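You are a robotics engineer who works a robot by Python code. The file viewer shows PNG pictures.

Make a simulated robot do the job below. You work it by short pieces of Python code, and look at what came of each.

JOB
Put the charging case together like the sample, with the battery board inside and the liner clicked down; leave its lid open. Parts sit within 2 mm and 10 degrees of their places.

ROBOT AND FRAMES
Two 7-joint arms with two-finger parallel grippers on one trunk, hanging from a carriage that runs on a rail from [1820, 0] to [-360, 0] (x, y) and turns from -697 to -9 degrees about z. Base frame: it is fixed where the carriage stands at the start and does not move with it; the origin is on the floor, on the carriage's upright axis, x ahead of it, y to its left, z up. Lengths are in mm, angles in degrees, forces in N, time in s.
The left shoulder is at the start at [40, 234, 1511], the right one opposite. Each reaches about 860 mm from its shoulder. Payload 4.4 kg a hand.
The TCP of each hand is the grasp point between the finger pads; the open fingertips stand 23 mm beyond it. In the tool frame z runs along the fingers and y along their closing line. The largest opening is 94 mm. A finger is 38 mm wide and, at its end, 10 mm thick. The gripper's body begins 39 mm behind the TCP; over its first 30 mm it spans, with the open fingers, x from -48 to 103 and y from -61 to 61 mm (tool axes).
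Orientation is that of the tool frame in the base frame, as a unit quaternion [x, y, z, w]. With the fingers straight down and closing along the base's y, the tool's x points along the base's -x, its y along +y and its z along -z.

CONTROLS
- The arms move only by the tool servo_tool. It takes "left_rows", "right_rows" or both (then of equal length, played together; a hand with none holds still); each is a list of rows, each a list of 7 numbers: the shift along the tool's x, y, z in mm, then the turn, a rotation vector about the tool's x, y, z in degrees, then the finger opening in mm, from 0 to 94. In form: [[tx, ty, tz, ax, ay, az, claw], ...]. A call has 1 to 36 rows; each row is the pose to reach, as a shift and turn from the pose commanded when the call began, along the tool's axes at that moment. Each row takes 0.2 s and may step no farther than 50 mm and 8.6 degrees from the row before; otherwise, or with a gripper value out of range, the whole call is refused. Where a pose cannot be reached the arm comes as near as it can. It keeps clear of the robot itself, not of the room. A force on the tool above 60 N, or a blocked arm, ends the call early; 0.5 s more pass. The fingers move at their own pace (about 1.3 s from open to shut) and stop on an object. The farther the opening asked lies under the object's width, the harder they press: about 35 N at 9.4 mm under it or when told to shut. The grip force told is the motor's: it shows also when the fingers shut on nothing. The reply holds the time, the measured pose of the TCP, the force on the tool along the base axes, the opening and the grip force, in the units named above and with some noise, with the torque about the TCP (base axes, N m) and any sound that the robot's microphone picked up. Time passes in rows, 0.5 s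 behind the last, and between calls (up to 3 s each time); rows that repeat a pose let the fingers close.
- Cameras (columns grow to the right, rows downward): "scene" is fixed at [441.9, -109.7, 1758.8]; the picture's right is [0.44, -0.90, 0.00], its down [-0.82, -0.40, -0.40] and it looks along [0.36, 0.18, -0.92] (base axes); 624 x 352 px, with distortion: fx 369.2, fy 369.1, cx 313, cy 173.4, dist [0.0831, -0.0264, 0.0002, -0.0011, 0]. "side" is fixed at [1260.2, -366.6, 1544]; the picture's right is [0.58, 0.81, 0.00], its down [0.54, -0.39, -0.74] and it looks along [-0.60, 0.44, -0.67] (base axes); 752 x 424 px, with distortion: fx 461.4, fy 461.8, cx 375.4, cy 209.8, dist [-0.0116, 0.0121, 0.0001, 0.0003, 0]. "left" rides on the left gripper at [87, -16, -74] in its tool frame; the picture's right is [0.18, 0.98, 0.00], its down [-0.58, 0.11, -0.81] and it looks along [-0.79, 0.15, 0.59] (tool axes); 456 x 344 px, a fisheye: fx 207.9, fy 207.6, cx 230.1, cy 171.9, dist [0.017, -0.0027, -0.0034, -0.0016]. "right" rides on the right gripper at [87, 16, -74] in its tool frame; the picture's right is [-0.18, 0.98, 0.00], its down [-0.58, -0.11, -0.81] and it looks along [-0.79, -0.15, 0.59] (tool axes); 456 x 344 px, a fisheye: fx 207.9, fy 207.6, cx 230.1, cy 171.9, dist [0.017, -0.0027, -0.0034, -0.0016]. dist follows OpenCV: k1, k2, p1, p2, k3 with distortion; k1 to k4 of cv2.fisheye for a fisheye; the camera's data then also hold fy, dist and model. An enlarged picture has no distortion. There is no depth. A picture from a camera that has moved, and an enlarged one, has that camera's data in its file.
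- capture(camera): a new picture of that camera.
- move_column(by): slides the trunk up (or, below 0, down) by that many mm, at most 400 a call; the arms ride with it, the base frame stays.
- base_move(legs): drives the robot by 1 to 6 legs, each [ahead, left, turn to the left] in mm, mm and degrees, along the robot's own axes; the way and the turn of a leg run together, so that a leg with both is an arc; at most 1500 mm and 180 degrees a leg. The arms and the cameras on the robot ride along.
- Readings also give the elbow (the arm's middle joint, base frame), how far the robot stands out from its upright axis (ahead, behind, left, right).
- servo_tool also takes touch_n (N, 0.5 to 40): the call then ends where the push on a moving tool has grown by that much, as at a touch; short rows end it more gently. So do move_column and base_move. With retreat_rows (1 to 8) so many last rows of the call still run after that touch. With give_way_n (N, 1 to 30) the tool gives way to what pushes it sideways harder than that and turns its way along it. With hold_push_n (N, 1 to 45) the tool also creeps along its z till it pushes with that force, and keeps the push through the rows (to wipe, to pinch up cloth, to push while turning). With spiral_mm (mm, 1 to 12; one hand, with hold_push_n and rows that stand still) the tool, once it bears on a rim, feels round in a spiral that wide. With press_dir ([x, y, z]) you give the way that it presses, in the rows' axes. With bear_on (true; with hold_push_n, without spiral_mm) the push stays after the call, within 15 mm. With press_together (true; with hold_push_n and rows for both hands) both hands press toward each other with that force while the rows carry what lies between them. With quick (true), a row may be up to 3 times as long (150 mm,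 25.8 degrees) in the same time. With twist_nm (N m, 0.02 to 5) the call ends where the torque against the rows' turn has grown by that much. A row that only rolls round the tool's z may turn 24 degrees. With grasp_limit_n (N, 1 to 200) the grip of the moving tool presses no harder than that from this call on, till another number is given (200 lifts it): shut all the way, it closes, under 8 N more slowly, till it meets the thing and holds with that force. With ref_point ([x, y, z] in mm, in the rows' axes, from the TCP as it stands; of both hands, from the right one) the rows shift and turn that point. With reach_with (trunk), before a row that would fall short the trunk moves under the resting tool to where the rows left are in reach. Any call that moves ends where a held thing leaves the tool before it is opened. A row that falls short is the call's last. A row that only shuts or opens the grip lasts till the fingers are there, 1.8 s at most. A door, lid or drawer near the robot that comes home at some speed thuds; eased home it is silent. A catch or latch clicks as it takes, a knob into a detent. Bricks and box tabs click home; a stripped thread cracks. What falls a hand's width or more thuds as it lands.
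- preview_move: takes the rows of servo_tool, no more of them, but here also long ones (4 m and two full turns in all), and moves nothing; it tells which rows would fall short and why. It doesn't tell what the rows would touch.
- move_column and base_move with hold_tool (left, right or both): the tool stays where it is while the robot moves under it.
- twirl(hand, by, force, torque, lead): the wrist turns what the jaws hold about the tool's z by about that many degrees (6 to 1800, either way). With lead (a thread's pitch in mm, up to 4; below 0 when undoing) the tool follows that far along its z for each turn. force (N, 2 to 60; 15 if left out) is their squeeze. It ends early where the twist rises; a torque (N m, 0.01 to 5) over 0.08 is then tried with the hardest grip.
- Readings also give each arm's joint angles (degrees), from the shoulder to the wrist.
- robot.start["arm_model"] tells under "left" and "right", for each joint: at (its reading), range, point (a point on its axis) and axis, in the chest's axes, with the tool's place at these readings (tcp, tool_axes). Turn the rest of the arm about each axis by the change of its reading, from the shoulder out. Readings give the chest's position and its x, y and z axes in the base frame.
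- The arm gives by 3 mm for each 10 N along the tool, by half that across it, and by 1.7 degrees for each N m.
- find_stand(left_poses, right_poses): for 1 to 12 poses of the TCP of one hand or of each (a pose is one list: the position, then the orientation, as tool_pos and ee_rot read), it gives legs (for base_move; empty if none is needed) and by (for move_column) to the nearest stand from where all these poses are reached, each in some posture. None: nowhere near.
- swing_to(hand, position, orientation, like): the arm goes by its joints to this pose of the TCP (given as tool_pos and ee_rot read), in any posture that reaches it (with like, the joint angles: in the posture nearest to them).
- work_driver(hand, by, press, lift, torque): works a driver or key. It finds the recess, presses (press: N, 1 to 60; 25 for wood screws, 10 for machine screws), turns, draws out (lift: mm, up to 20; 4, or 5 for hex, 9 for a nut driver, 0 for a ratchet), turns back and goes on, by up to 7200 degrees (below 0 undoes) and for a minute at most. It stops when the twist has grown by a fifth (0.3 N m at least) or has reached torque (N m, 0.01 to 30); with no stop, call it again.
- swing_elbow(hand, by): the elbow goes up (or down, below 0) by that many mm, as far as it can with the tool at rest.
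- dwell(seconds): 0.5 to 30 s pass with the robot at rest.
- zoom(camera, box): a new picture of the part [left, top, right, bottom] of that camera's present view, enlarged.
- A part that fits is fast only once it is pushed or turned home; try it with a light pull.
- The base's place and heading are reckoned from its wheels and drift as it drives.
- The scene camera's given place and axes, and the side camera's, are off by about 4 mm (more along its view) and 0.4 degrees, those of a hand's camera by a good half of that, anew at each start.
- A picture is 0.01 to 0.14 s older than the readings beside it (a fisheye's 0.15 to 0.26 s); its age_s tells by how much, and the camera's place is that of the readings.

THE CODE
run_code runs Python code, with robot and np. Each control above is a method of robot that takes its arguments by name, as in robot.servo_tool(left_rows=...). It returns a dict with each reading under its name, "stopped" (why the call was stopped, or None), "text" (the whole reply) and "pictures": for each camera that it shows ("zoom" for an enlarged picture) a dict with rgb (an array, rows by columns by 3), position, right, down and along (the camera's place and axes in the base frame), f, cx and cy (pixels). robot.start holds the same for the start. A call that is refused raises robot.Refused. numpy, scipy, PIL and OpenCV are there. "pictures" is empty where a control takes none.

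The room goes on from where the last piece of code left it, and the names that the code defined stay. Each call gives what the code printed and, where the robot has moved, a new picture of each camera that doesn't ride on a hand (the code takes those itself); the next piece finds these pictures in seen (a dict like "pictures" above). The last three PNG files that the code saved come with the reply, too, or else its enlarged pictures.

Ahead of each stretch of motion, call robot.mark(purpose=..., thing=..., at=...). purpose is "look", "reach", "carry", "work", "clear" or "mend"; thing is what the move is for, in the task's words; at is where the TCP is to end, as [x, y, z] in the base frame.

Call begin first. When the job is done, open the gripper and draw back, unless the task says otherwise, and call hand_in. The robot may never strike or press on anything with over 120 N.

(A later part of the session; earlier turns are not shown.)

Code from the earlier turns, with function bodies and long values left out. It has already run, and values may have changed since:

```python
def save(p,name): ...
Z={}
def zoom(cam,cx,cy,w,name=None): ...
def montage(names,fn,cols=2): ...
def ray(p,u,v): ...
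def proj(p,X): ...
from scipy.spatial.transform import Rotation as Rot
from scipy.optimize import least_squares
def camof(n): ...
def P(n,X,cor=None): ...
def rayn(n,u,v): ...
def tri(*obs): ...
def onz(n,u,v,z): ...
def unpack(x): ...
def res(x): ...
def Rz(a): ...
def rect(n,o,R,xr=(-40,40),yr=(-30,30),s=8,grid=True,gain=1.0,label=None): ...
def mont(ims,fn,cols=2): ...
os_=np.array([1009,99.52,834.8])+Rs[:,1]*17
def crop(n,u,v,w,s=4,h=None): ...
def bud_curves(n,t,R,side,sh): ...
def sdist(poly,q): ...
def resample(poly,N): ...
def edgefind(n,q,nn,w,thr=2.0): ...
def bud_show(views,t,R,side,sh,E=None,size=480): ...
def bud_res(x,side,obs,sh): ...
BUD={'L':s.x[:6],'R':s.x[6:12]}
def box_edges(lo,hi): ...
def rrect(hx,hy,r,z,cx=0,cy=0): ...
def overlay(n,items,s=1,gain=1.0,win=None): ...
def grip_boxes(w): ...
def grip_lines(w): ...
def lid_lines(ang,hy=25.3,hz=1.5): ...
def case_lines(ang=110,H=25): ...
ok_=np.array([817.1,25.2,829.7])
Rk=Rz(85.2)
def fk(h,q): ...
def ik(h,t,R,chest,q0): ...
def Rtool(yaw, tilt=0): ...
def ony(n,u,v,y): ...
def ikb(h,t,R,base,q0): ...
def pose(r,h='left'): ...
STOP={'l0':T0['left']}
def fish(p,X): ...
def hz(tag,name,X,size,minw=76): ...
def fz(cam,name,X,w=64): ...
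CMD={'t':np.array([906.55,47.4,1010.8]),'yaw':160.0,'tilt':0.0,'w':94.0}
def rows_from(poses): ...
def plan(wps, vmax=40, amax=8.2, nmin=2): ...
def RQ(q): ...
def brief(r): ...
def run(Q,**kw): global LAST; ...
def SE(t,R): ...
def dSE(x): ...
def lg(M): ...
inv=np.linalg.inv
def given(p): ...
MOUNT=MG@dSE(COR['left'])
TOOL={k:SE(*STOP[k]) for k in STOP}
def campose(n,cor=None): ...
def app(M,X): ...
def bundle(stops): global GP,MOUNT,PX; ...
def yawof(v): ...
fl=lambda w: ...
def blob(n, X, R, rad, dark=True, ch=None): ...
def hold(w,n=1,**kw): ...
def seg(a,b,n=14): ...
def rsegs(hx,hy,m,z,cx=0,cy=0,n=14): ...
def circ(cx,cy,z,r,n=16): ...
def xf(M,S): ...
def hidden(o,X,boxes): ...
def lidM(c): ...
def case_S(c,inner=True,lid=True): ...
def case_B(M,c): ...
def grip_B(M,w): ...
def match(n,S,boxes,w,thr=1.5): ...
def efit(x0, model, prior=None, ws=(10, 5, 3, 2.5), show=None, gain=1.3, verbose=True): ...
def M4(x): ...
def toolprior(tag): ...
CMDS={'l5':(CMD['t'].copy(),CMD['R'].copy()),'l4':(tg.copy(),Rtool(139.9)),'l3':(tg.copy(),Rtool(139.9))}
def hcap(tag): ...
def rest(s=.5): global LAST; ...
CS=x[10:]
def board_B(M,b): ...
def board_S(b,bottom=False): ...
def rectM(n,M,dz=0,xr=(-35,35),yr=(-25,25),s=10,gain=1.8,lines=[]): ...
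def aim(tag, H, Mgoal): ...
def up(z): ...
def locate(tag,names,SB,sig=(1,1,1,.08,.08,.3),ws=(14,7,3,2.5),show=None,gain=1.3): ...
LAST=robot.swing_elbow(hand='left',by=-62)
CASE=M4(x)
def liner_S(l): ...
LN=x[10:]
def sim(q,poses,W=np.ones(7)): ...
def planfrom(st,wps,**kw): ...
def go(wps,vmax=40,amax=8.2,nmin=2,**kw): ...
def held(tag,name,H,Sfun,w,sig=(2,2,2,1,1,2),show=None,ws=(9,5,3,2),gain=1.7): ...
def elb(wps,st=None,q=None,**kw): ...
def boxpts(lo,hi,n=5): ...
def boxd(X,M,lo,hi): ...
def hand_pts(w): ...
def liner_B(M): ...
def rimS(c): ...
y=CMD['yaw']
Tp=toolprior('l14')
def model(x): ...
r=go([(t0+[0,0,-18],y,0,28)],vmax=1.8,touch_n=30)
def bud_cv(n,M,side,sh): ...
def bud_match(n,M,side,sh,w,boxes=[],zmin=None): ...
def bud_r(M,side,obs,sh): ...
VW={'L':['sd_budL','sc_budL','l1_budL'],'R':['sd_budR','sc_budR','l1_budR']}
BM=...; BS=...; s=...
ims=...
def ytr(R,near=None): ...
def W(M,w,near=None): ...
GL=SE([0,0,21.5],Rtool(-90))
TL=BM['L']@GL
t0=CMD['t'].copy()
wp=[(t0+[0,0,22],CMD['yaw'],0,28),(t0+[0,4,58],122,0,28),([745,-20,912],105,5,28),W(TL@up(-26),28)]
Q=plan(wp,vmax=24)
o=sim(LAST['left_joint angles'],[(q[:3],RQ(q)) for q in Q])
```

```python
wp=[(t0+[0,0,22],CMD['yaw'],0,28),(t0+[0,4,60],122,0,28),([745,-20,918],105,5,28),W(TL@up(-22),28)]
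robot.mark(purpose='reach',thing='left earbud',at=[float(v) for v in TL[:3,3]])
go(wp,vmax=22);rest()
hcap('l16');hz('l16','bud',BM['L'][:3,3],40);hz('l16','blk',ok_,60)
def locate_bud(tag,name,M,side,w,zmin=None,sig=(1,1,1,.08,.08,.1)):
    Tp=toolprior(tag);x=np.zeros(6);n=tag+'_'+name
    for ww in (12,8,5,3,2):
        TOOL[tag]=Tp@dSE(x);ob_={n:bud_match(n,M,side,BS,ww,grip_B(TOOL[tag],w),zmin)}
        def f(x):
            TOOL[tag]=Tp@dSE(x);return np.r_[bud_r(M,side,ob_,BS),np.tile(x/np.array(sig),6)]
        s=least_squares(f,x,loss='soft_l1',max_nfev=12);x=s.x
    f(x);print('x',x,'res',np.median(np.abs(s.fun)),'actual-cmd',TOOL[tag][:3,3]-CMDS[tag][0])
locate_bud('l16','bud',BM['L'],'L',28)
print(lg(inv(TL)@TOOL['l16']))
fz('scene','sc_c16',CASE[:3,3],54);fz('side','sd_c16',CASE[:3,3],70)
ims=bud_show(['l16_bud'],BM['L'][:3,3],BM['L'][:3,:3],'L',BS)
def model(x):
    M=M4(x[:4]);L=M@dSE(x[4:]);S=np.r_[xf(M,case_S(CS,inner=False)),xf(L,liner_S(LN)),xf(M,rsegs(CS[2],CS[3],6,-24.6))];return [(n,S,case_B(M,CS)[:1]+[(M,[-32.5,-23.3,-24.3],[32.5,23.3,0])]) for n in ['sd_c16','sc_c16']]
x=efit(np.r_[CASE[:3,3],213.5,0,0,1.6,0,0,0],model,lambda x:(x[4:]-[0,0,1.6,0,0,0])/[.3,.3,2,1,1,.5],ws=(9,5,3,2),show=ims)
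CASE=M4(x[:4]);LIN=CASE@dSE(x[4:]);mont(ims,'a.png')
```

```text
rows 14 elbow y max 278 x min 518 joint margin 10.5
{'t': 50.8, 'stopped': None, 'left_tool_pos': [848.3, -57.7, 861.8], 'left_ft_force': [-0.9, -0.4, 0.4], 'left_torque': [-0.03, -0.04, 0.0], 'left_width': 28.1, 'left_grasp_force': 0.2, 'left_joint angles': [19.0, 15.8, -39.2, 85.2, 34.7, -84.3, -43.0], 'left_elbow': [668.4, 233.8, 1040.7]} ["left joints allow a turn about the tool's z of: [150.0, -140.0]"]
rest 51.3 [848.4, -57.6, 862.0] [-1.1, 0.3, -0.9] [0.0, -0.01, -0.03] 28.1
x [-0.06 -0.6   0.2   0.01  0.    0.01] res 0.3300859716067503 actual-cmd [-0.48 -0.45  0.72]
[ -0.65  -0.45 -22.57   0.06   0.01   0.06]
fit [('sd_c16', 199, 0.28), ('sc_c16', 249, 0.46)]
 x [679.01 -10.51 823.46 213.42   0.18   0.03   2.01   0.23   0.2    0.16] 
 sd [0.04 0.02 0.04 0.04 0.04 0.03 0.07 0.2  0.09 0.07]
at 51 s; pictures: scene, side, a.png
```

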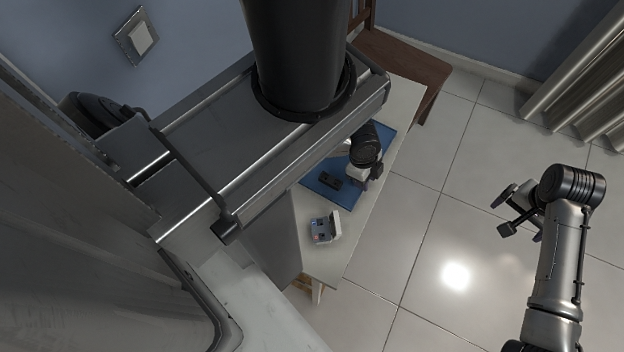

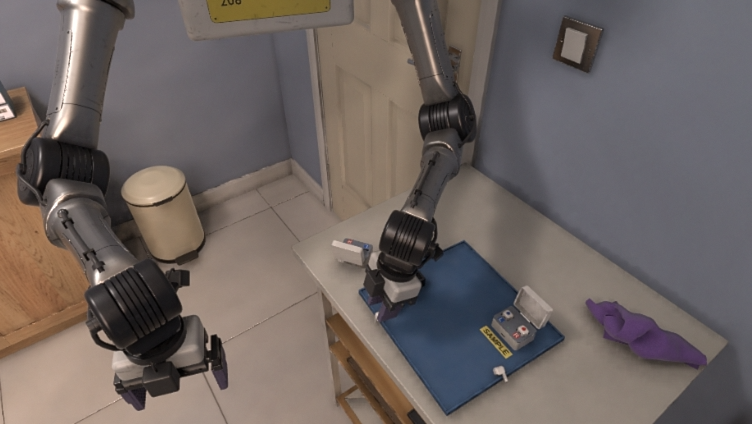

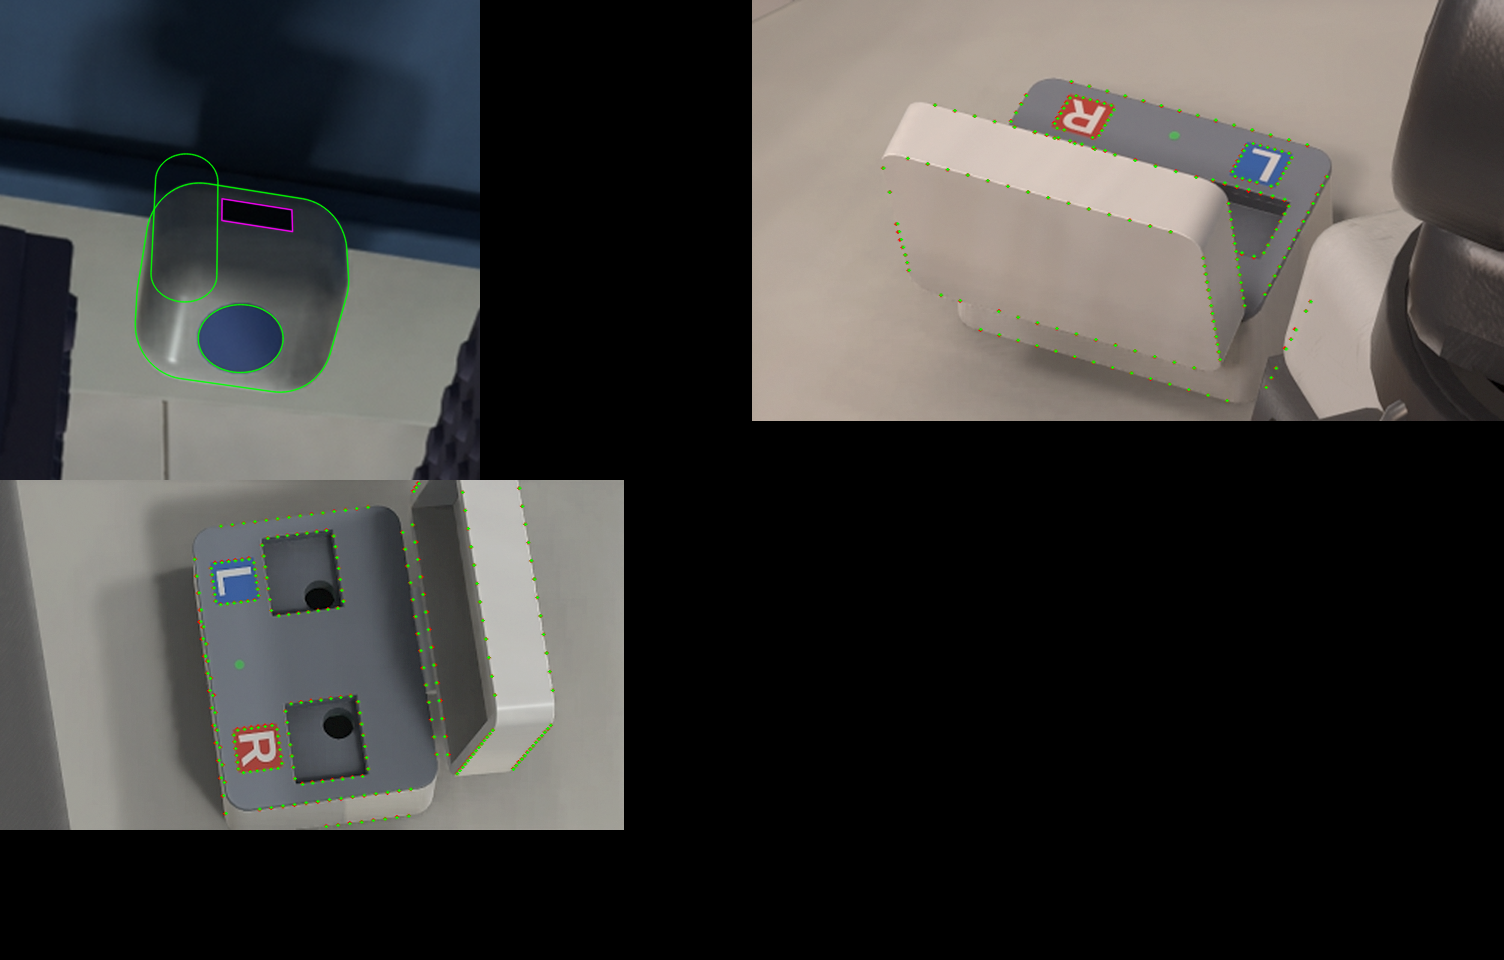

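```python
def model(x):
    M=M4(x[:4]);L=M@dSE(x[4:]);S=np.r_[xf(M,case_S(CS,inner=False)),xf(L,np.r_[liner_S(LN)[:56],liner_S(LN)[112:]]),xf(M,rsegs(CS[2],CS[3],6,-24.6))];return [(n,S,case_B(M,CS)[:1]+[(M,[-32.5,-23.3,-24.3],[32.5,23.3,0])]) for n in ['sd_smp','sc_smp']]
x=efit(np.r_[os_[:2],831.9,-4.87,0,0,2,0,0,0],model,lambda x:(x[4:]-[0,0,1.6,0,0,0])/[.3,.3,2,1,1,.5],ws=(6,4,3,2));SMP=M4(x[:4])
def corr(tag,Mt):
    # commanded pose that puts the true tool at Mt (position error of that stop taken off)
    M=Mt.copy();M[:3,3]-=TOOL[tag][:3,3]-CMDS[tag][0];return M
go([W(corr('l16',TL),28)],vmax=8);rest()
hcap('l17');hz('l17','bud',BM['L'][:3,3],40);locate_bud('l17','bud',BM['L'],'L',28,zmin=811);e=lg(inv(TL)@TOOL['l17']);print(e)
ims=bud_show(['l17_bud'],BM['L'][:3,3],BM['L'][:3,:3],'L',BS)
if abs(e[1])<.7 and abs(e[2])<.9:
    hold(0,1,grasp_limit_n=14)
    hcap('l18');TOOL['l18']=TOOL['l17'];hz('l18','bud',BM['L'][:3,3],40);ims+=bud_show(['l18_bud'],BM['L'][:3,3],BM['L'][:3,:3],'L',BS)
mont(ims,'a.png')
```

```text
fit [('sd_smp', 203, 0.28), ('sc_smp', 206, 0.27)]
 x [1010.08  116.54  832.22   -4.71    0.15   -0.01    1.57   -0.23    0.16   -0.25] 
 sd [0.03 0.03 0.06 0.05 0.04 0.05 0.08 0.15 0.1  0.1 ]
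rows 5 elbow y max 236 x min 666 joint margin 31.3
{'t': 52.5, 'stopped': None, 'left_tool_pos': [847.5, -61.3, 839.9], 'left_ft_force': [0.6, 0.1, 0.6], 'left_torque': [-0.01, -0.01, 0.02], 'left_width': 28.1, 'left_grasp_force': 0.1, 'left_joint angles': [18.9, 14.6, -39.9, 81.1, 34.0, -80.9, -44.2], 'left_elbow': [667.5, 226.7, 1044.3]} ["left joints allow a turn about the tool's z of: [150.0, -140.0]"]
rest 53.0 [847.3, -61.3, 839.9] [-0.5, 0.4, 0.5] [-0.02, 0.02, 0.02] 28.1
x [ 0.01 -1.53  0.29  0.01 -0.    0.  ] res 0.30445125249232263 actual-cmd [-0.82 -0.27  0.74]
[ 0.13 -0.36 -0.03  0.08  0.06  0.02]
{'t': 54.2, 'stopped': None, 'left_tool_pos': [847.4, -61.3, 840.0], 'left_ft_force': [-0.5, -0.4, 0.4], 'left_torque': [0.03, 0.01, -0.01], 'left_width': 16.9, 'left_grasp_force': 12.4, 'left_joint angles': [18.9, 14.6, -39.9, 81.1, 34.0, -80.9, -44.2], 'left_elbow': [667.5, 226.7, 1044.3]} ["left joints allow a turn about the tool's z of: [150.0, -140.0]"]
at 54 s; pictures: scene, side, a.png
```

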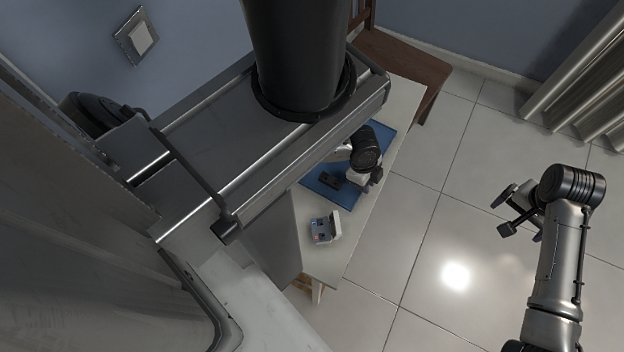

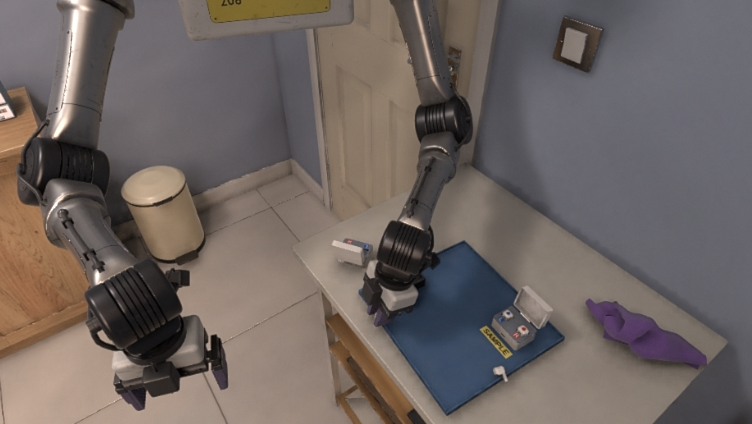

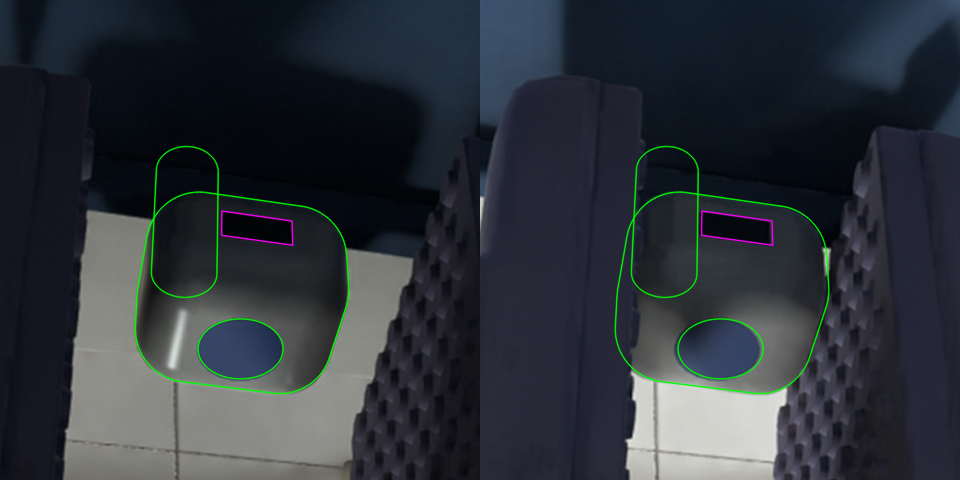

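```python
LIN=SE(LIN[:3,3],Rz(yawof(LIN[:,0])))
HBL=inv(GL)
def pocket(L,side,h): return L@SE([19.52*(-1 if side=='L' else 1),0,1.5+h],np.eye(3))
Tg=pocket(LIN,'L',22)@inv(HBL);Tg[:3,3]-=[-.7,-.3,.6]
t0=CMD['t'].copy();rl=CMD['roll']
wp=[(t0+[1.5,3,22],CMD['yaw'],CMD['tilt'],0,rl),([815,-20,893],98,7,0,2),([745,42,893],120,0,0,0),(Tg[:3,3]+CASE[:3,:3]@[-10,-6,14],123.5,0,0,0),W(Tg,0)]
hp=np.r_[hand_pts(17),boxpts((-8,-9,15),(8,9,42))]
Q=plan(wp,vmax=11);print([round(boxd(app(SE(q[:3],RQ(q)),hp),*case_B(CASE,CS)[0])) for q in Q]);print([round(boxd(app(SE(q[:3],RQ(q)),hp),SE(ok_,Rk),[-33,-13,-22],[33,13,0])) for q in Q])
robot.mark(purpose='carry',thing='left earbud',at=[float(v) for v in Tg[:3,3]-[0,0,21]])
go(wp,vmax=22);rest()
hcap('l19');hz('l19','bud',app(pocket(LIN,'L',10),[0,0,0]),40);hz('l19','liner',LIN[:3,3],85)
def held_bud(tag,H,side,w,sig=(1,.5,.3,1,3,1),extra=[],zmin=None,boxes=[]):
    x=np.zeros(6)
    for ww in (8,5,3,2):
        ob_={n:bud_match(n,TOOL[tag]@H@dSE(x),side,BS,ww,[(M,lo+1.0,hi-1.0) for M,lo,hi in grip_B(TOOL[tag],w-1.5)]+boxes,zmin) for n in [tag+'_bud']+extra}
        s=least_squares(lambda x:np.r_[bud_r(TOOL[tag]@H@dSE(x),side,ob_,BS),np.tile(x/np.array(sig),3)],x,loss='soft_l1',max_nfev=12);x=s.x
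    print('held',x,np.median(np.abs(s.fun)),np.sqrt(np.diag(np.linalg.pinv(s.jac.T@s.jac))),{n:[len(a) for a in v] for n,v in ob_.items()});return H@dSE(x)
def bud_B(M,side):
    sx=4.5 if side=='L' else -4.5;return [(M,[-9.3,-8.3,-7],[9.3,8.3,7]),(M,[sx-3.8,-.3,-21.3],[sx+3.8,7.3,0])]
HBL=held_bud('l19',inv(GL),'L',17,sig=(.5,.5,.3,3,1,1))
ims=[]
locate('l19',['bud','liner'],lambda:(xf(LIN,liner_S(LN)),grip_B(TOOL['l19'],17)+bud_B(TOOL['l19']@HBL,'L')),show=ims,ws=(8,5,3,2),gain=1.7)
M=TOOL['l19']@HBL;print(lg(inv(pocket(LIN,'L',0))@M),'tip',app(inv(pocket(LIN,'L',0))@M,[4.5,3.5,-20.4]))
mont(ims+bud_show(['l19_bud'],M[:3,3],M[:3,:3],'L',BS,size=684)+[rectM('l19_bud',LIN,-5,(-32,-5),(-12,14),24,lines=[circ(-15.02,3.5,0,3.6)[:,:3],rrect(9.25,8.25,.01,0,-19.52)])],'a.png')
```

```text
[75, 78, 81, 81, 80, 78, 75, 69, 63, 57, 53, 49, 47, 45, 44, 42, 41, 38, 33, 28, 25, 23, 19, 15, 12, 11]
[31, 34, 33, 32, 33, 33, 28, 24, 21, 20, 21, 21, 22, 25, 30, 37, 45, 54, 60, 66, 72, 77, 81, 81, 81, 81]
rows 14 elbow y max 312 x min 532 joint margin 14.1
{'t': 57.4, 'stopped': None, 'left_tool_pos': [694.4, 1.0, 869.5], 'left_ft_force': [0.1, -0.1, -0.3], 'left_torque': [0.0, -0.01, 0.03], 'left_width': 16.9, 'left_grasp_force': 12.7, 'left_joint angles': [-4.6, 14.8, -37.2, 111.3, 9.1, -98.6, 3.6], 'left_elbow': [530.1, 280.2, 1011.9]} ["left joints allow a turn about the tool's z of: [260.0, -90.0]"]
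rest 57.9 [694.5, 1.0, 869.7] [-0.5, 0.6, -0.1] [-0.03, -0.01, 0.02] 16.9
held [-0.11 -0.05  0.39  0.8   0.76  0.11] 0.3458041158372066 [0.04 0.15 0.15 0.17 0.15 0.41] {'l19_bud': [26, 8, 24]}
fit [('l19_bud', 48, 0.49), ('l19_liner', 123, 0.25)]
 x [-0.52 -0.71  0.36  0.02 -0.03  0.05] 
 sd [0.05 0.04 0.07 0.04 0.04 0.05]
actual-cmd [-0.68 -0.01 -0.37] [0.06 0.02 0.1 ]
[-0.26 -0.29 21.41  0.78  0.7   0.01] tip [3.99 3.49 1.01]
at 58 s; pictures: scene, side, a.png
```

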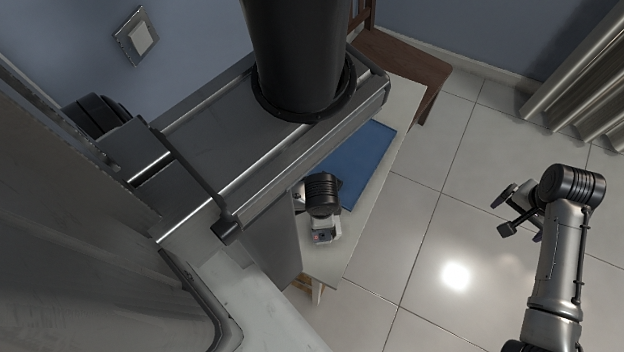

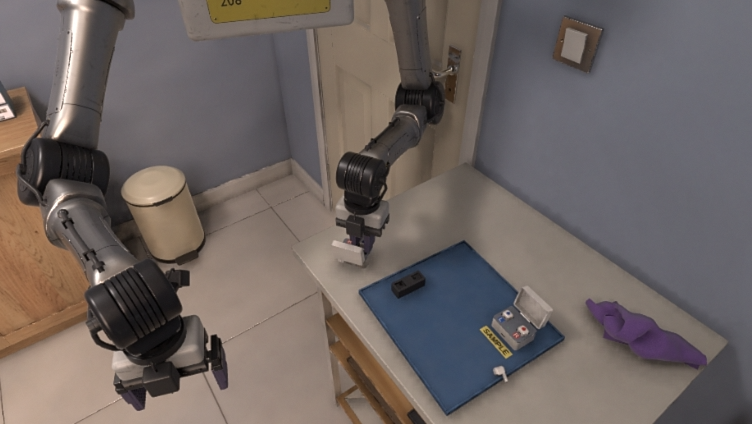

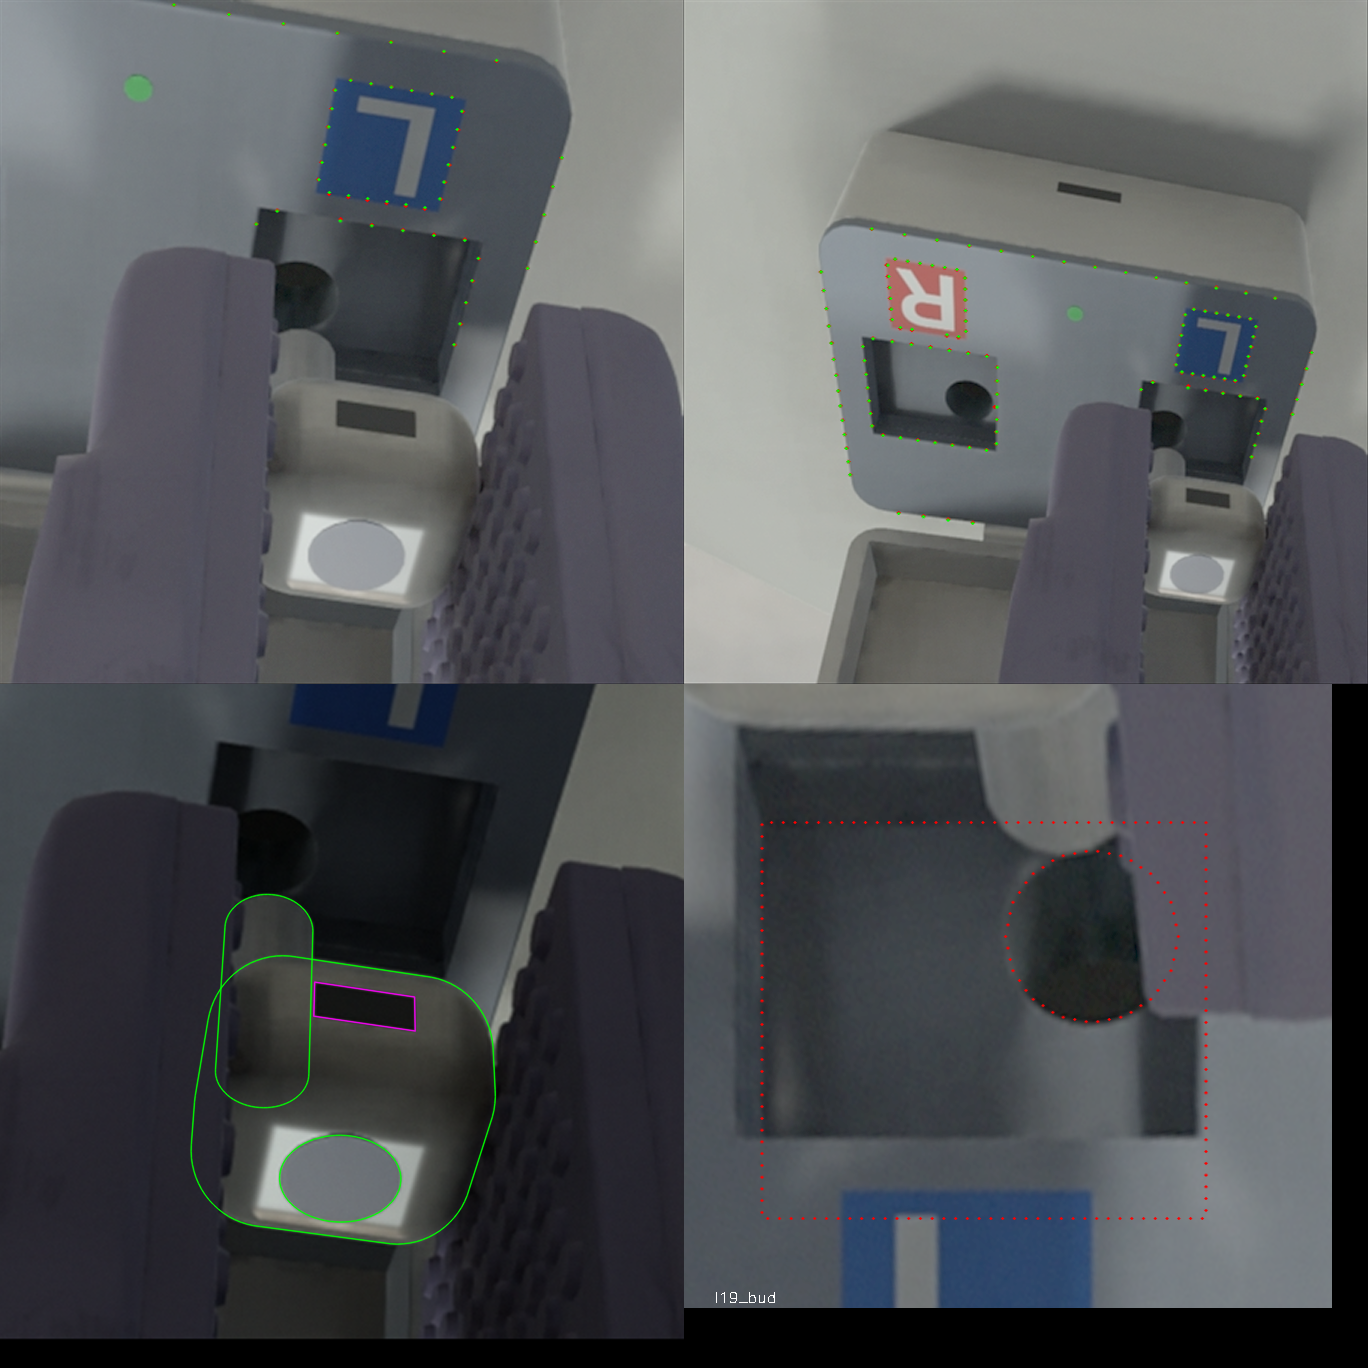

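```python
t0=CMD['t'].copy();y=CMD['yaw'];d=LIN[:3,:3]@[.38,.15,0]
r=go([(t0+d+[0,0,-3.5],y,0,0),(t0+d+[0,0,-21.2],y,0,0)],vmax=2.6,touch_n=3.5);rest()
if r['stopped']: CMD['t'][2]=LAST['left_tool_pos'][2]
hcap('l20');hz('l20','bud',app(pocket(LIN,'L',0),[0,0,0]),40);hz('l20','liner',LIN[:3,3],85)
ims=[]
locate('l20',['bud','liner'],lambda:(xf(LIN,liner_S(LN)),grip_B(TOOL['l20'],17)+bud_B(TOOL['l20']@HBL,'L')),show=ims,ws=(8,5,3,2),gain=1.7)
H2=held_bud('l20',HBL,'L',17,sig=(.5,.5,.3,3,1,1),zmin=LIN[2,3]+.5)
M=TOOL['l20']@H2;print(lg(inv(pocket(LIN,'L',0))@M))
mont(ims+bud_show(['l20_bud'],M[:3,3],M[:3,:3],'L',BS,size=684),'a.png')
```

```text
rows 11 elbow y max 281 x min 527 joint margin 16.5
{'t': 60.4, 'stopped': None, 'left_tool_pos': [696.0, 0.3, 849.4], 'left_ft_force': [-0.5, -0.5, -0.5], 'left_torque': [0.05, -0.03, 0.02], 'left_width': 16.9, 'left_grasp_force': 12.6, 'left_joint angles': [-4.8, 14.6, -37.5, 108.0, 8.7, -95.2, 3.3], 'left_elbow': [530.9, 283.4, 1013.1]} ["left joints allow a turn about the tool's z of: [260.0, -90.0]"]
rest 60.9 [696.0, 0.3, 849.4] [0.0, -1.0, 0.1] [-0.02, 0.01, -0.03] 16.9
fit [('l20_bud', 30, 0.32), ('l20_liner', 110, 0.28)]
 x [ 0.81 -0.95  0.04  0.02 -0.05  0.07] 
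 sd [0.06 0.03 0.08 0.04 0.05 0.06]
actual-cmd [-0.68  0.14  0.72] [ 0.09 -0.    0.18]
held [ 0.02 -0.17  0.01 -1.37 -0.31  0.31] 0.5162862027808026 [0.06 0.16 0.15 0.42 0.42 0.57] {'l20_bud': [14, 0, 24]}
[ 0.07 -0.43  1.31 -0.56  0.36  0.26]
at 61 s; pictures: scene, side, a.png
```

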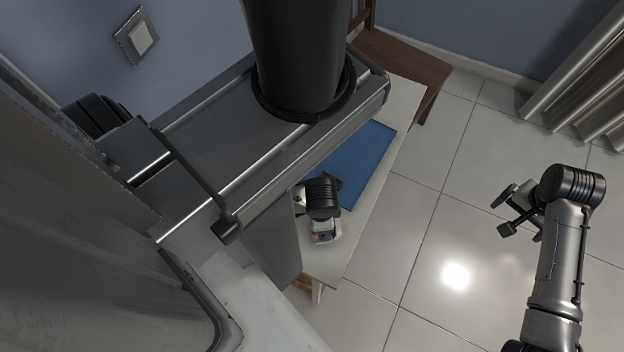

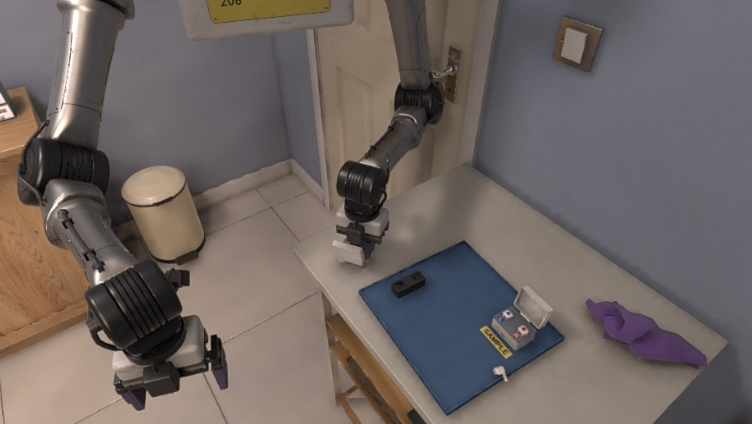

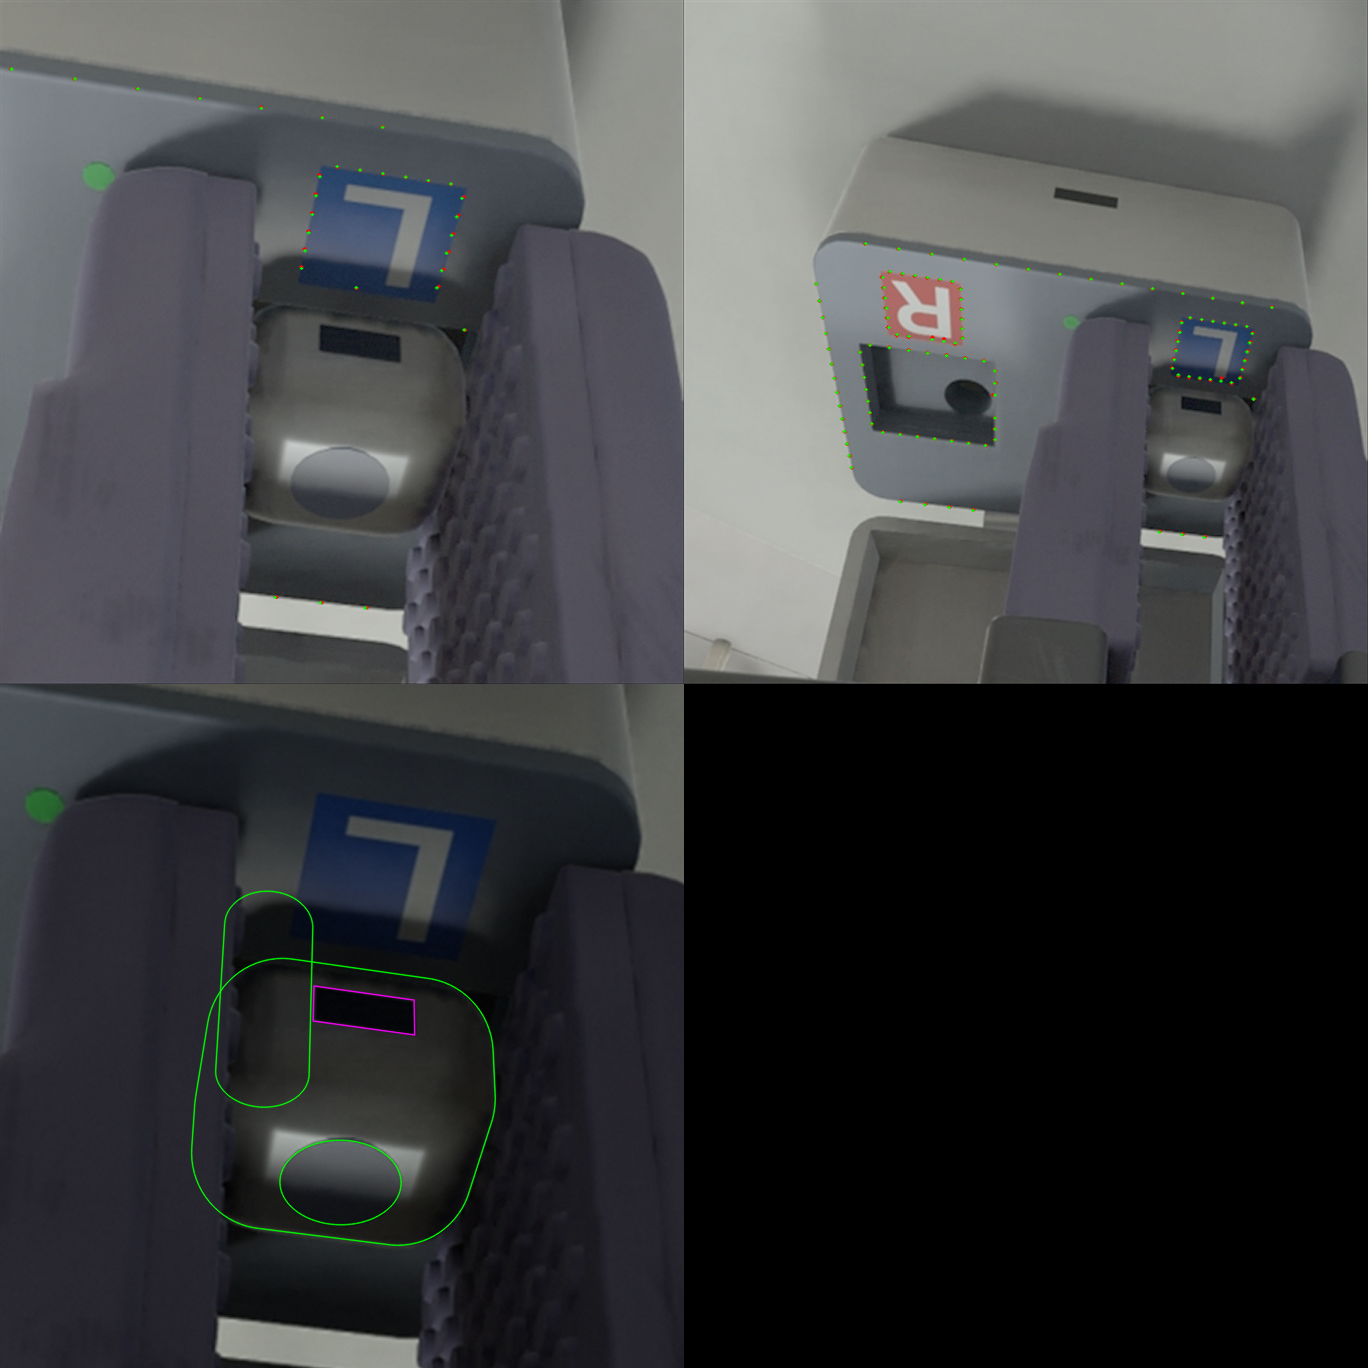

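```python
robot.mark(purpose='clear',thing='left earbud',at=[float(v) for v in CMD['t']+[0,0,25]])
hold(25)
hcap('l21');TOOL['l21']=TOOL['l20'];hz('l21','bud',app(pocket(LIN,'L',0),[0,0,0]),40)
M=pocket(LIN,'L',0)
ims=bud_show(['l21_bud'],M[:3,3],M[:3,:3],'L',BS,size=420)
MC=SE([87,-16,-74],MOUNT[:3,:3]);CB=([-12,-12,-24],[12,12,0])
cl=[app(MC,e) for e in box_edges(*CB)]
ims+=[overlay(n,[(cl,TOOL[k][:3,3],TOOL[k][:3,:3],(0,255,0))],gain=1.8) for n,k in [('sd_c8','l8'),('sd_g6','l6'),('sc_lc','l0')]]
mont(ims,'a.png')
KS=np.array([33,13,19.52,9.25,8.25])
def blk_S(k): return np.concatenate([rsegs(k[0],k[1],3,0)]+[rsegs(k[3],k[4],1.5,0,s*k[2],0,n=9) for s in(-1,1)]+[circ(s*15.02,3.5,-5,3.6) for s in(-1,1)]+[rsegs(k[0],k[1],3,-22)])
def blk_B(M): return [(M,[-32.7,-12.7,-21.7],[32.7,12.7,-5.3]),(M,[-32.7,8.5,-6],[32.7,12.7,-.3]),(M,[-32.7,-12.7,-6],[32.7,-8.5,-.3]),(M,[-10,-12.7,-6],[10,12.7,-.3]),(M,[29,-12.7,-6],[32.7,12.7,-.3]),(M,[-32.7,-12.7,-6],[-29,12.7,-.3])]
x=efit(np.r_[817,25.2,829.1,85.2],lambda x:[(n,xf(M4(x),blk_S(KS)),blk_B(M4(x))) for n in['sd_blk','sc_blk']],ws=(5,3,2));BLK=M4(x)
def hand_pts(w): return np.concatenate([boxpts(*b,7) for b in grip_boxes(w+1.5)[:6]+[((-27,-47,-62),(27,47,-39)),((-30,-47,-98),(30,47,-62)),((-48,-18,-90),(-27,18,-41))]]+[app(MC,boxpts(*CB))])
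smpB=[case_B(SMP,CS)[0],(SMP,[-33,-24,-25],[33,24,2]),(SMP,[-29,-8,0],[29,8,10])]
bz=BM['R'][:3,2];azi=yawof(bz);inc=np.degrees(np.arccos(bz[2]));print(azi,inc)
def pickR(al,e,dep,under=True):
    R=Rtool(azi,al) if under else Rtool(azi-180,-al);loc=np.array([(19-e)*(1 if under else -1),0,23-dep]);return SE(BM['R'][:3,3]-R@loc,R)
for under in (True,False):
  for al in (30,35,38,40,45,50):
    T=pickR(al,7,1.5,under);X=app(T,hand_pts(27));H=inv(T)@BM['R']
    for h in np.arange(0,15,.25):
        Tb=pocket(BLK,'R',h)@inv(H)
        if boxd(app(Tb,np.array([[x,s*9,23] for x in np.linspace(-19,19,77) for s in(-1,1)])),BLK,[-33,-13,-22],[33,13,0])>.3:break
    print(under,al,'finger z',X[:343*6,2].min().round(1),'cam z',X[-125:,2].min().round(1),'sample',round(min(boxd(X,*b) for b in smpB),1),'drop',h)
```

```text
{'t': 61.6, 'stopped': None, 'left_tool_pos': [696.0, 0.3, 849.4], 'left_ft_force': [-0.4, 0.1, 0.0], 'left_torque': [0.01, 0.05, -0.02], 'left_width': 24.5, 'left_grasp_force': 0.0, 'left_joint angles': [-4.8, 14.6, -37.5, 108.0, 8.7, -95.2, 3.3], 'left_elbow': [530.9, 283.4, 1013.1]} ["left joints allow a turn about the tool's z of: [260.0, -90.0]"]
fit [('sd_blk', 185, 0.26), ('sc_blk', 181, 0.27)]
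 x [816.73  25.16 829.26  85.28] 
 sd [0.02 0.02 0.03 0.04]
161.1450715231587 64.441942174282
True 30 finger z 811.2 cam z 848.3 sample 21.9 drop 9.75
True 35 finger z 810.8 cam z 838.1 sample 19.8 drop 8.0
True 38 finger z 810.5 cam z 831.3 sample 17.6 drop 7.0
True 40 finger z 810.4 cam z 826.3 sample 16.2 drop 6.5
True 45 finger z 810.0 cam z 813.8 sample 13.0 drop 5.0
True 50 finger z 809.7 cam z 801.3 sample 9.2 drop 3.75
False 30 finger z 811.2 cam z 942.2 sample 21.9 drop 9.75
False 35 finger z 810.8 cam z 945.9 sample 19.8 drop 8.0
False 38 finger z 810.5 cam z 947.6 sample 17.6 drop 7.0
False 40 finger z 810.4 cam z 948.5 sample 16.2 drop 6.5
False 45 finger z 810.0 cam z 950.1 sample 13.0 drop 5.0
False 50 finger z 809.7 cam z 950.7 sample 9.2 drop 3.75
at 62 s; pictures: scene, side, a.png
```

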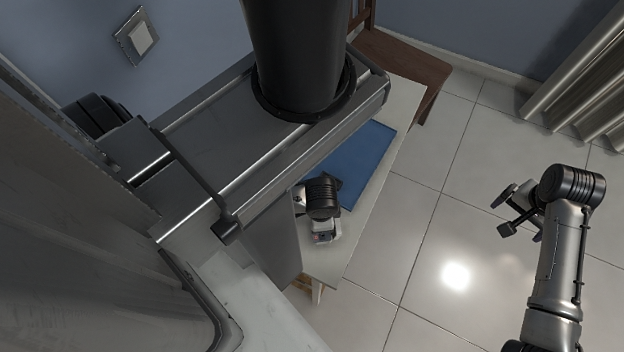

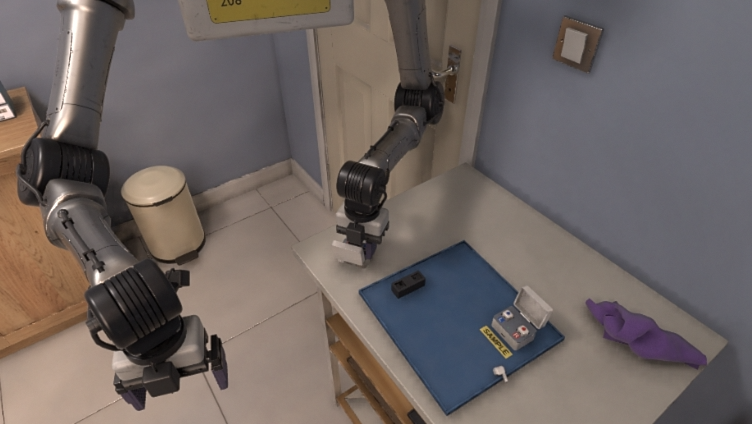

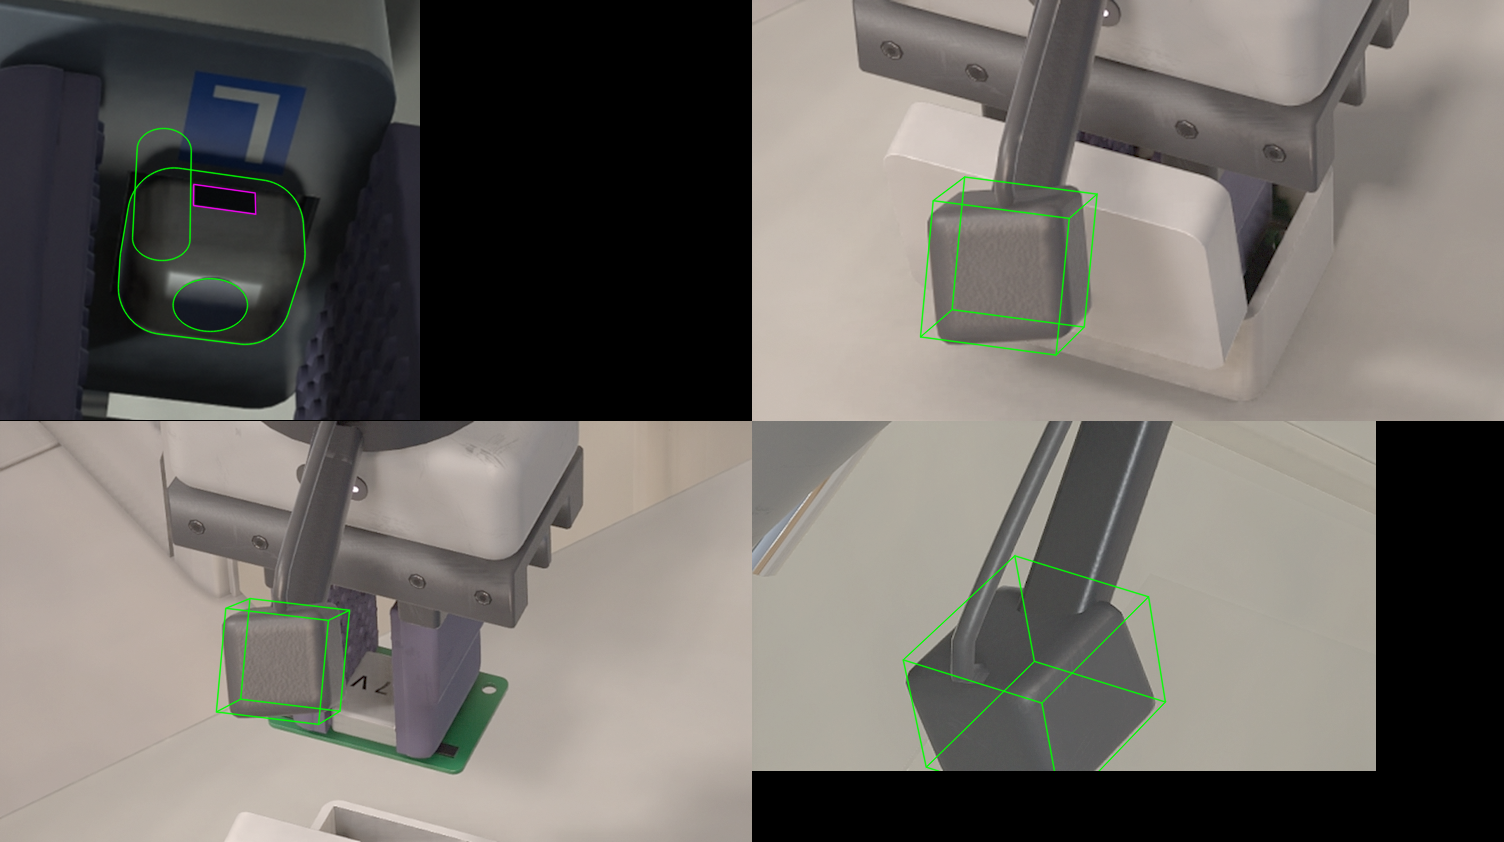

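```python
TR=pickR(41.5,7,1.5);HR=inv(TR)@BM['R'];print(W(TR,27))
t0=CMD['t'].copy();y=CMD['yaw']
wpA=[(t0+[0,0,20],y,0,25),(t0+[35,32,45],126,2,27),([930,60,905],152,28,27),W(TR@up(-24),27,161)]
oA=elb(wpA+[W(TR,27,161)],vmax=24)
def inblk(hole,yawX,h):
    # bud upright with its stem on that hole's axis, head centre h over the block's top
    R=Rz(yawX);return SE(app(BLK,[hole*15.02,3.5,h])-R@[-4.5,3.5,0],R)
tipp=np.array([[x,s*yy,23] for x in np.linspace(-19,19,77) for s in(-1,1) for yy in (8.5,14,19,23)])
for hole,ty in [(1,-4.7),(1,175.3),(1,161),(-1,175.3),(-1,161),(-1,124),(1,124),(-1,85.3),(-1,60),(-1,40),(1,40),(-1,20)]:
    for h in np.arange(1.5,25,.25):
        Tb=inblk(hole,ty+90,h)@inv(HR)
        if boxd(app(Tb,tipp),BLK,[-33,-13,-22],[33,13,0])>.3:break
    print(hole,ty,'h',h,'stem in',20.4-5-h,'head at',app(inv(BLK),(Tb@HR)[:3,3])[:2],end=' ')
    w=W(Tb,0,ty);elb([(TR[:3,3]+[-5,0,25],161,41.5,0),([900,40,900],161+(ty-161)*.8,-10,0),(w[0]+[0,0,25],*w[1:]),w],st=(TR[:3,3],161,41.5),q=oA[-1,:7],vmax=24)
```

```text
(array([1047.39,   36.27,  840.08]), np.float64(161.14507152315866), np.float64(41.499999999999986), 27, np.float64(2.842170943040401e-14))
n 20 ymax 308.0 handle 126.0 end [  18.    9.  -12.   66.    4.  -41.   12.  659.  209. 1038.]
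1 -4.7 h 7.5 stem in 7.899999999999999 head at [19.52  0.  ] n 27 ymax 365.0 handle 247.0 end [  25.   39.  -76.  107.   11.  -75.  -90.  709.  360. 1104.]
1 175.3 h 10.5 stem in 4.899999999999999 head at [10.52  7.  ] n 15 ymax 219.0 handle 259.0 end [  11.    1.   -7.   83.   12. -114.   25.  601.  177. 1019.]
1 161 h 13.75 stem in 1.6499999999999986 head at [11.52  8.  ] n 15 ymax 222.0 handle 258.0 end [  12.    5.  -15.   82.   14. -115.   17.  616.  192. 1022.]
-1 175.3 h 10.5 stem in 4.899999999999999 head at [-19.52   7.  ] n 15 ymax 218.0 handle 259.0 end [  12.   -1.   -9.   80.   11. -113.   26.  604.  157. 1022.]
-1 161 h 12.25 stem in 3.1499999999999986 head at [-18.52   8.  ] n 15 ymax 222.0 handle 258.0 end [  14.    2.  -17.   79.   13. -114.   19.  620.  170. 1025.]
-1 124 h 12.75 stem in 2.6499999999999986 head at [-15.1   9.2] n 16 ymax 245.0 handle 253.0 end [  18.   10.  -37.   81.   18. -113.   -2.  654.  201. 1035.]
1 124 h 14.0 stem in 1.3999999999999986 head at [14.94  9.2 ] n 16 ymax 245.0 handle 253.0 end [  16.   13.  -36.   84.   19. -113.   -3.  650.  226. 1034.]
-1 85.3 h 11.25 stem in 4.149999999999999 head at [-11.52   8.  ] n 19 ymax 271.0 handle 251.0 end [  22.   17.  -56.   87.   18. -108.  -25.  681.  233. 1049.]
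-1 60 h 11.25 stem in 4.149999999999999 head at [-9.93  6.07] n 21 ymax 287.0 handle 249.0 end [  24.   22.  -65.   93.   16. -102.  -41.  695.  258. 1060.]
-1 40 h 11.0 stem in 4.399999999999999 head at [-9.36  4.18] n 23 ymax 301.0 handle 249.0 end [  25.   26.  -71.   98.   14.  -96.  -55.  703.  280. 1069.]
1 40 h 14.0 stem in 1.3999999999999986 head at [20.68  4.18] n 23 ymax 313.0 handle 249.0 end [  24.   30.  -69.  101.   14.  -96.  -56.  701.  309. 1076.]
-1 20 h 9.75 stem in 5.649999999999999 head at [-9.47  2.2 ] n 25 ymax 315.0 handle 248.0 end [  26.   30.  -75.  101.   12.  -89.  -70.  709.  304. 1080.]
at 62 s; pictures: none, as the robot has not moved
```

```python
Tb=pocket(BLK,'R',6.2)@inv(HR);wb=W(Tb,0,0);print(wb)
st=(TR[:3,3],161.1,41.5);q=oA[-1,:7];a=(TR[:3,3]+[-5,0,25],161,41.5,0);z=[(wb[0]+[0,0,18],*wb[1:]),wb]
for mid in [[([1000,0,900],130,0,0),([930,-10,900],20,-20,0)],[([1000,0,900],150,-15,0),([930,-10,900],20,-23,0)],[([980,0,900],80,30,0),([880,0,900],0,10,0)],[([900,20,890],161,0,0),([830,30,890],100,-23,0)],[([900,20,890],140,40,0),([830,30,890],20,20,0)],[([1010,0,890],155,0,0),([960,0,890],80,0,0),([900,10,890],0,10,0)]]:
    elb([a]+mid+z,st=st,q=q,vmax=24)
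obst={'lid':[case_B(CASE,CS)[0]],'budL':[(pocket(LIN,'L',0),[-8.8,-7.8,-6],[8.8,7.8,6.5])],'blk':[(BLK,[-33,-13,-22],[33,13,0])],'smp':smpB,'mat':[(SE([920,61,807],Rz(-4.7)),[-145,-135,-9],[145,135,0])]}
def clear(wp,extra=None,vmax=12):
    Q=plan(wp,vmax=vmax,amax=4)
    for k,B in obst.items():
        print(k,[round(min(boxd(app(SE(q[:3],RQ(q)),hand_pts(q[5] or 17) if extra is None else np.r_[hand_pts(17),extra]),*b) for b in B)) for q in Q])
clear(wpA)
```

```text
(array([798.97,  46.2 , 852.08]), np.float64(-4.658573385537153), np.float64(-22.941942174281998), 0, np.float64(0.0))
n 31 ymax 366.0 handle 258.0 end [  23.   39.  -74.  107.   10.  -75.  -92.  701.  361. 1099.]
n 34 ymax 366.0 handle 250.0 end [  21.   38.  -71.  107.    9.  -75.  -94.  693.  362. 1094.]
n 29 ymax 366.0 handle 250.0 end [  23.   39.  -74.  107.   10.  -75.  -92.  702.  361. 1099.]
n 32 ymax 365.0 handle 251.0 end [  25.   39.  -76.  107.   10.  -75.  -90.  709.  361. 1104.]
n 32 ymax 369.0 handle 147.0 end [  26.   39.  -78.  107.   11.  -75.  -89.  714.  360. 1107.]
n 33 ymax 364.0 handle 214.0 end [  14.   36.  -61.  107.    7.  -76. -101.  661.  361. 1075.]
lid [8, 9, 12, 15, 18, 21, 22, 27, 35, 45, 56, 66, 76, 86, 94, 100, 107, 113, 121, 129, 137, 142, 143, 144, 146, 148, 150, 153, 157, 162, 167, 173, 178, 182, 184]
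budL [4, 8, 18, 25, 30, 34, 39, 45, 52, 60, 68, 78, 87, 97, 108, 118, 130, 141, 148, 149, 150, 151, 153, 156, 159, 161, 164, 167, 170, 173, 178, 184, 189, 193, 196]
blk [76, 76, 77, 74, 70, 66, 61, 55, 50, 48, 48, 47, 47, 47, 46, 46, 47, 47, 49, 55, 62, 72, 82, 93, 90, 84, 79, 72, 64, 58, 54, 54, 58, 61, 63]
smp [250, 253, 254, 248, 241, 233, 225, 215, 205, 193, 182, 170, 159, 147, 136, 125, 115, 105, 96, 87, 79, 73, 66, 59, 51, 43, 37, 33, 29, 26, 23, 23, 23, 21, 21]
mat [50, 55, 61, 63, 64, 64, 65, 66, 66, 66, 67, 67, 68, 68, 68, 69, 69, 69, 69, 69, 69, 69, 69, 69, 68, 65, 62, 57, 51, 46, 39, 33, 27, 23, 21]
at 62 s; pictures: none, as the robot has not moved
```

```python
robot.mark(purpose='reach',thing='right earbud',at=[float(v) for v in TR[:3,3]])
go(wpA,vmax=26);rest()
hcap('l22');hz('l22','bud',BM['R'][:3,3],40);hz('l22','smp',SMP[:3,3],90)
locate_bud('l22','bud',BM['R'],'R',27);print(lg(inv(TR)@TOOL['l22']))
fz('side','sd_g22',[985,55,850],150)
ims=bud_show(['l22_bud'],BM['R'][:3,3],BM['R'][:3,:3],'R',BS)
mont(ims+[overlay('sd_g22',[],gain=1.4),Z['l22']['rgb']],'a.png')
```

```text
rows 18 elbow y max 308 x min 528 joint margin 14.9
{'t': 65.6, 'stopped': None, 'left_tool_pos': [1032.2, 41.6, 858.1], 'left_ft_force': [0.2, -0.1, -0.4], 'left_torque': [0.01, -0.02, -0.01], 'left_width': 27.8, 'left_grasp_force': 0.0, 'left_joint angles': [14.5, 10.6, -11.9, 73.8, 4.5, -45.2, 12.9], 'left_elbow': [642.7, 224.0, 1029.3]} ["left joints allow a turn about the tool's z of: [310.0, -80.0]"]
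rest 66.1 [1032.0, 41.6, 858.2] [0.9, 0.6, -0.6] [0.0, -0.01, 0.02] 27.8
x [ 0.68 -0.44 -0.95  0.   -0.    0.  ] res 0.3633110350667076 actual-cmd [-1.28 -0.03  0.49]
[  0.57  -0.44 -25.16   0.13  -0.09   0.1 ]
at 66 s; pictures: scene, side, a.png
```

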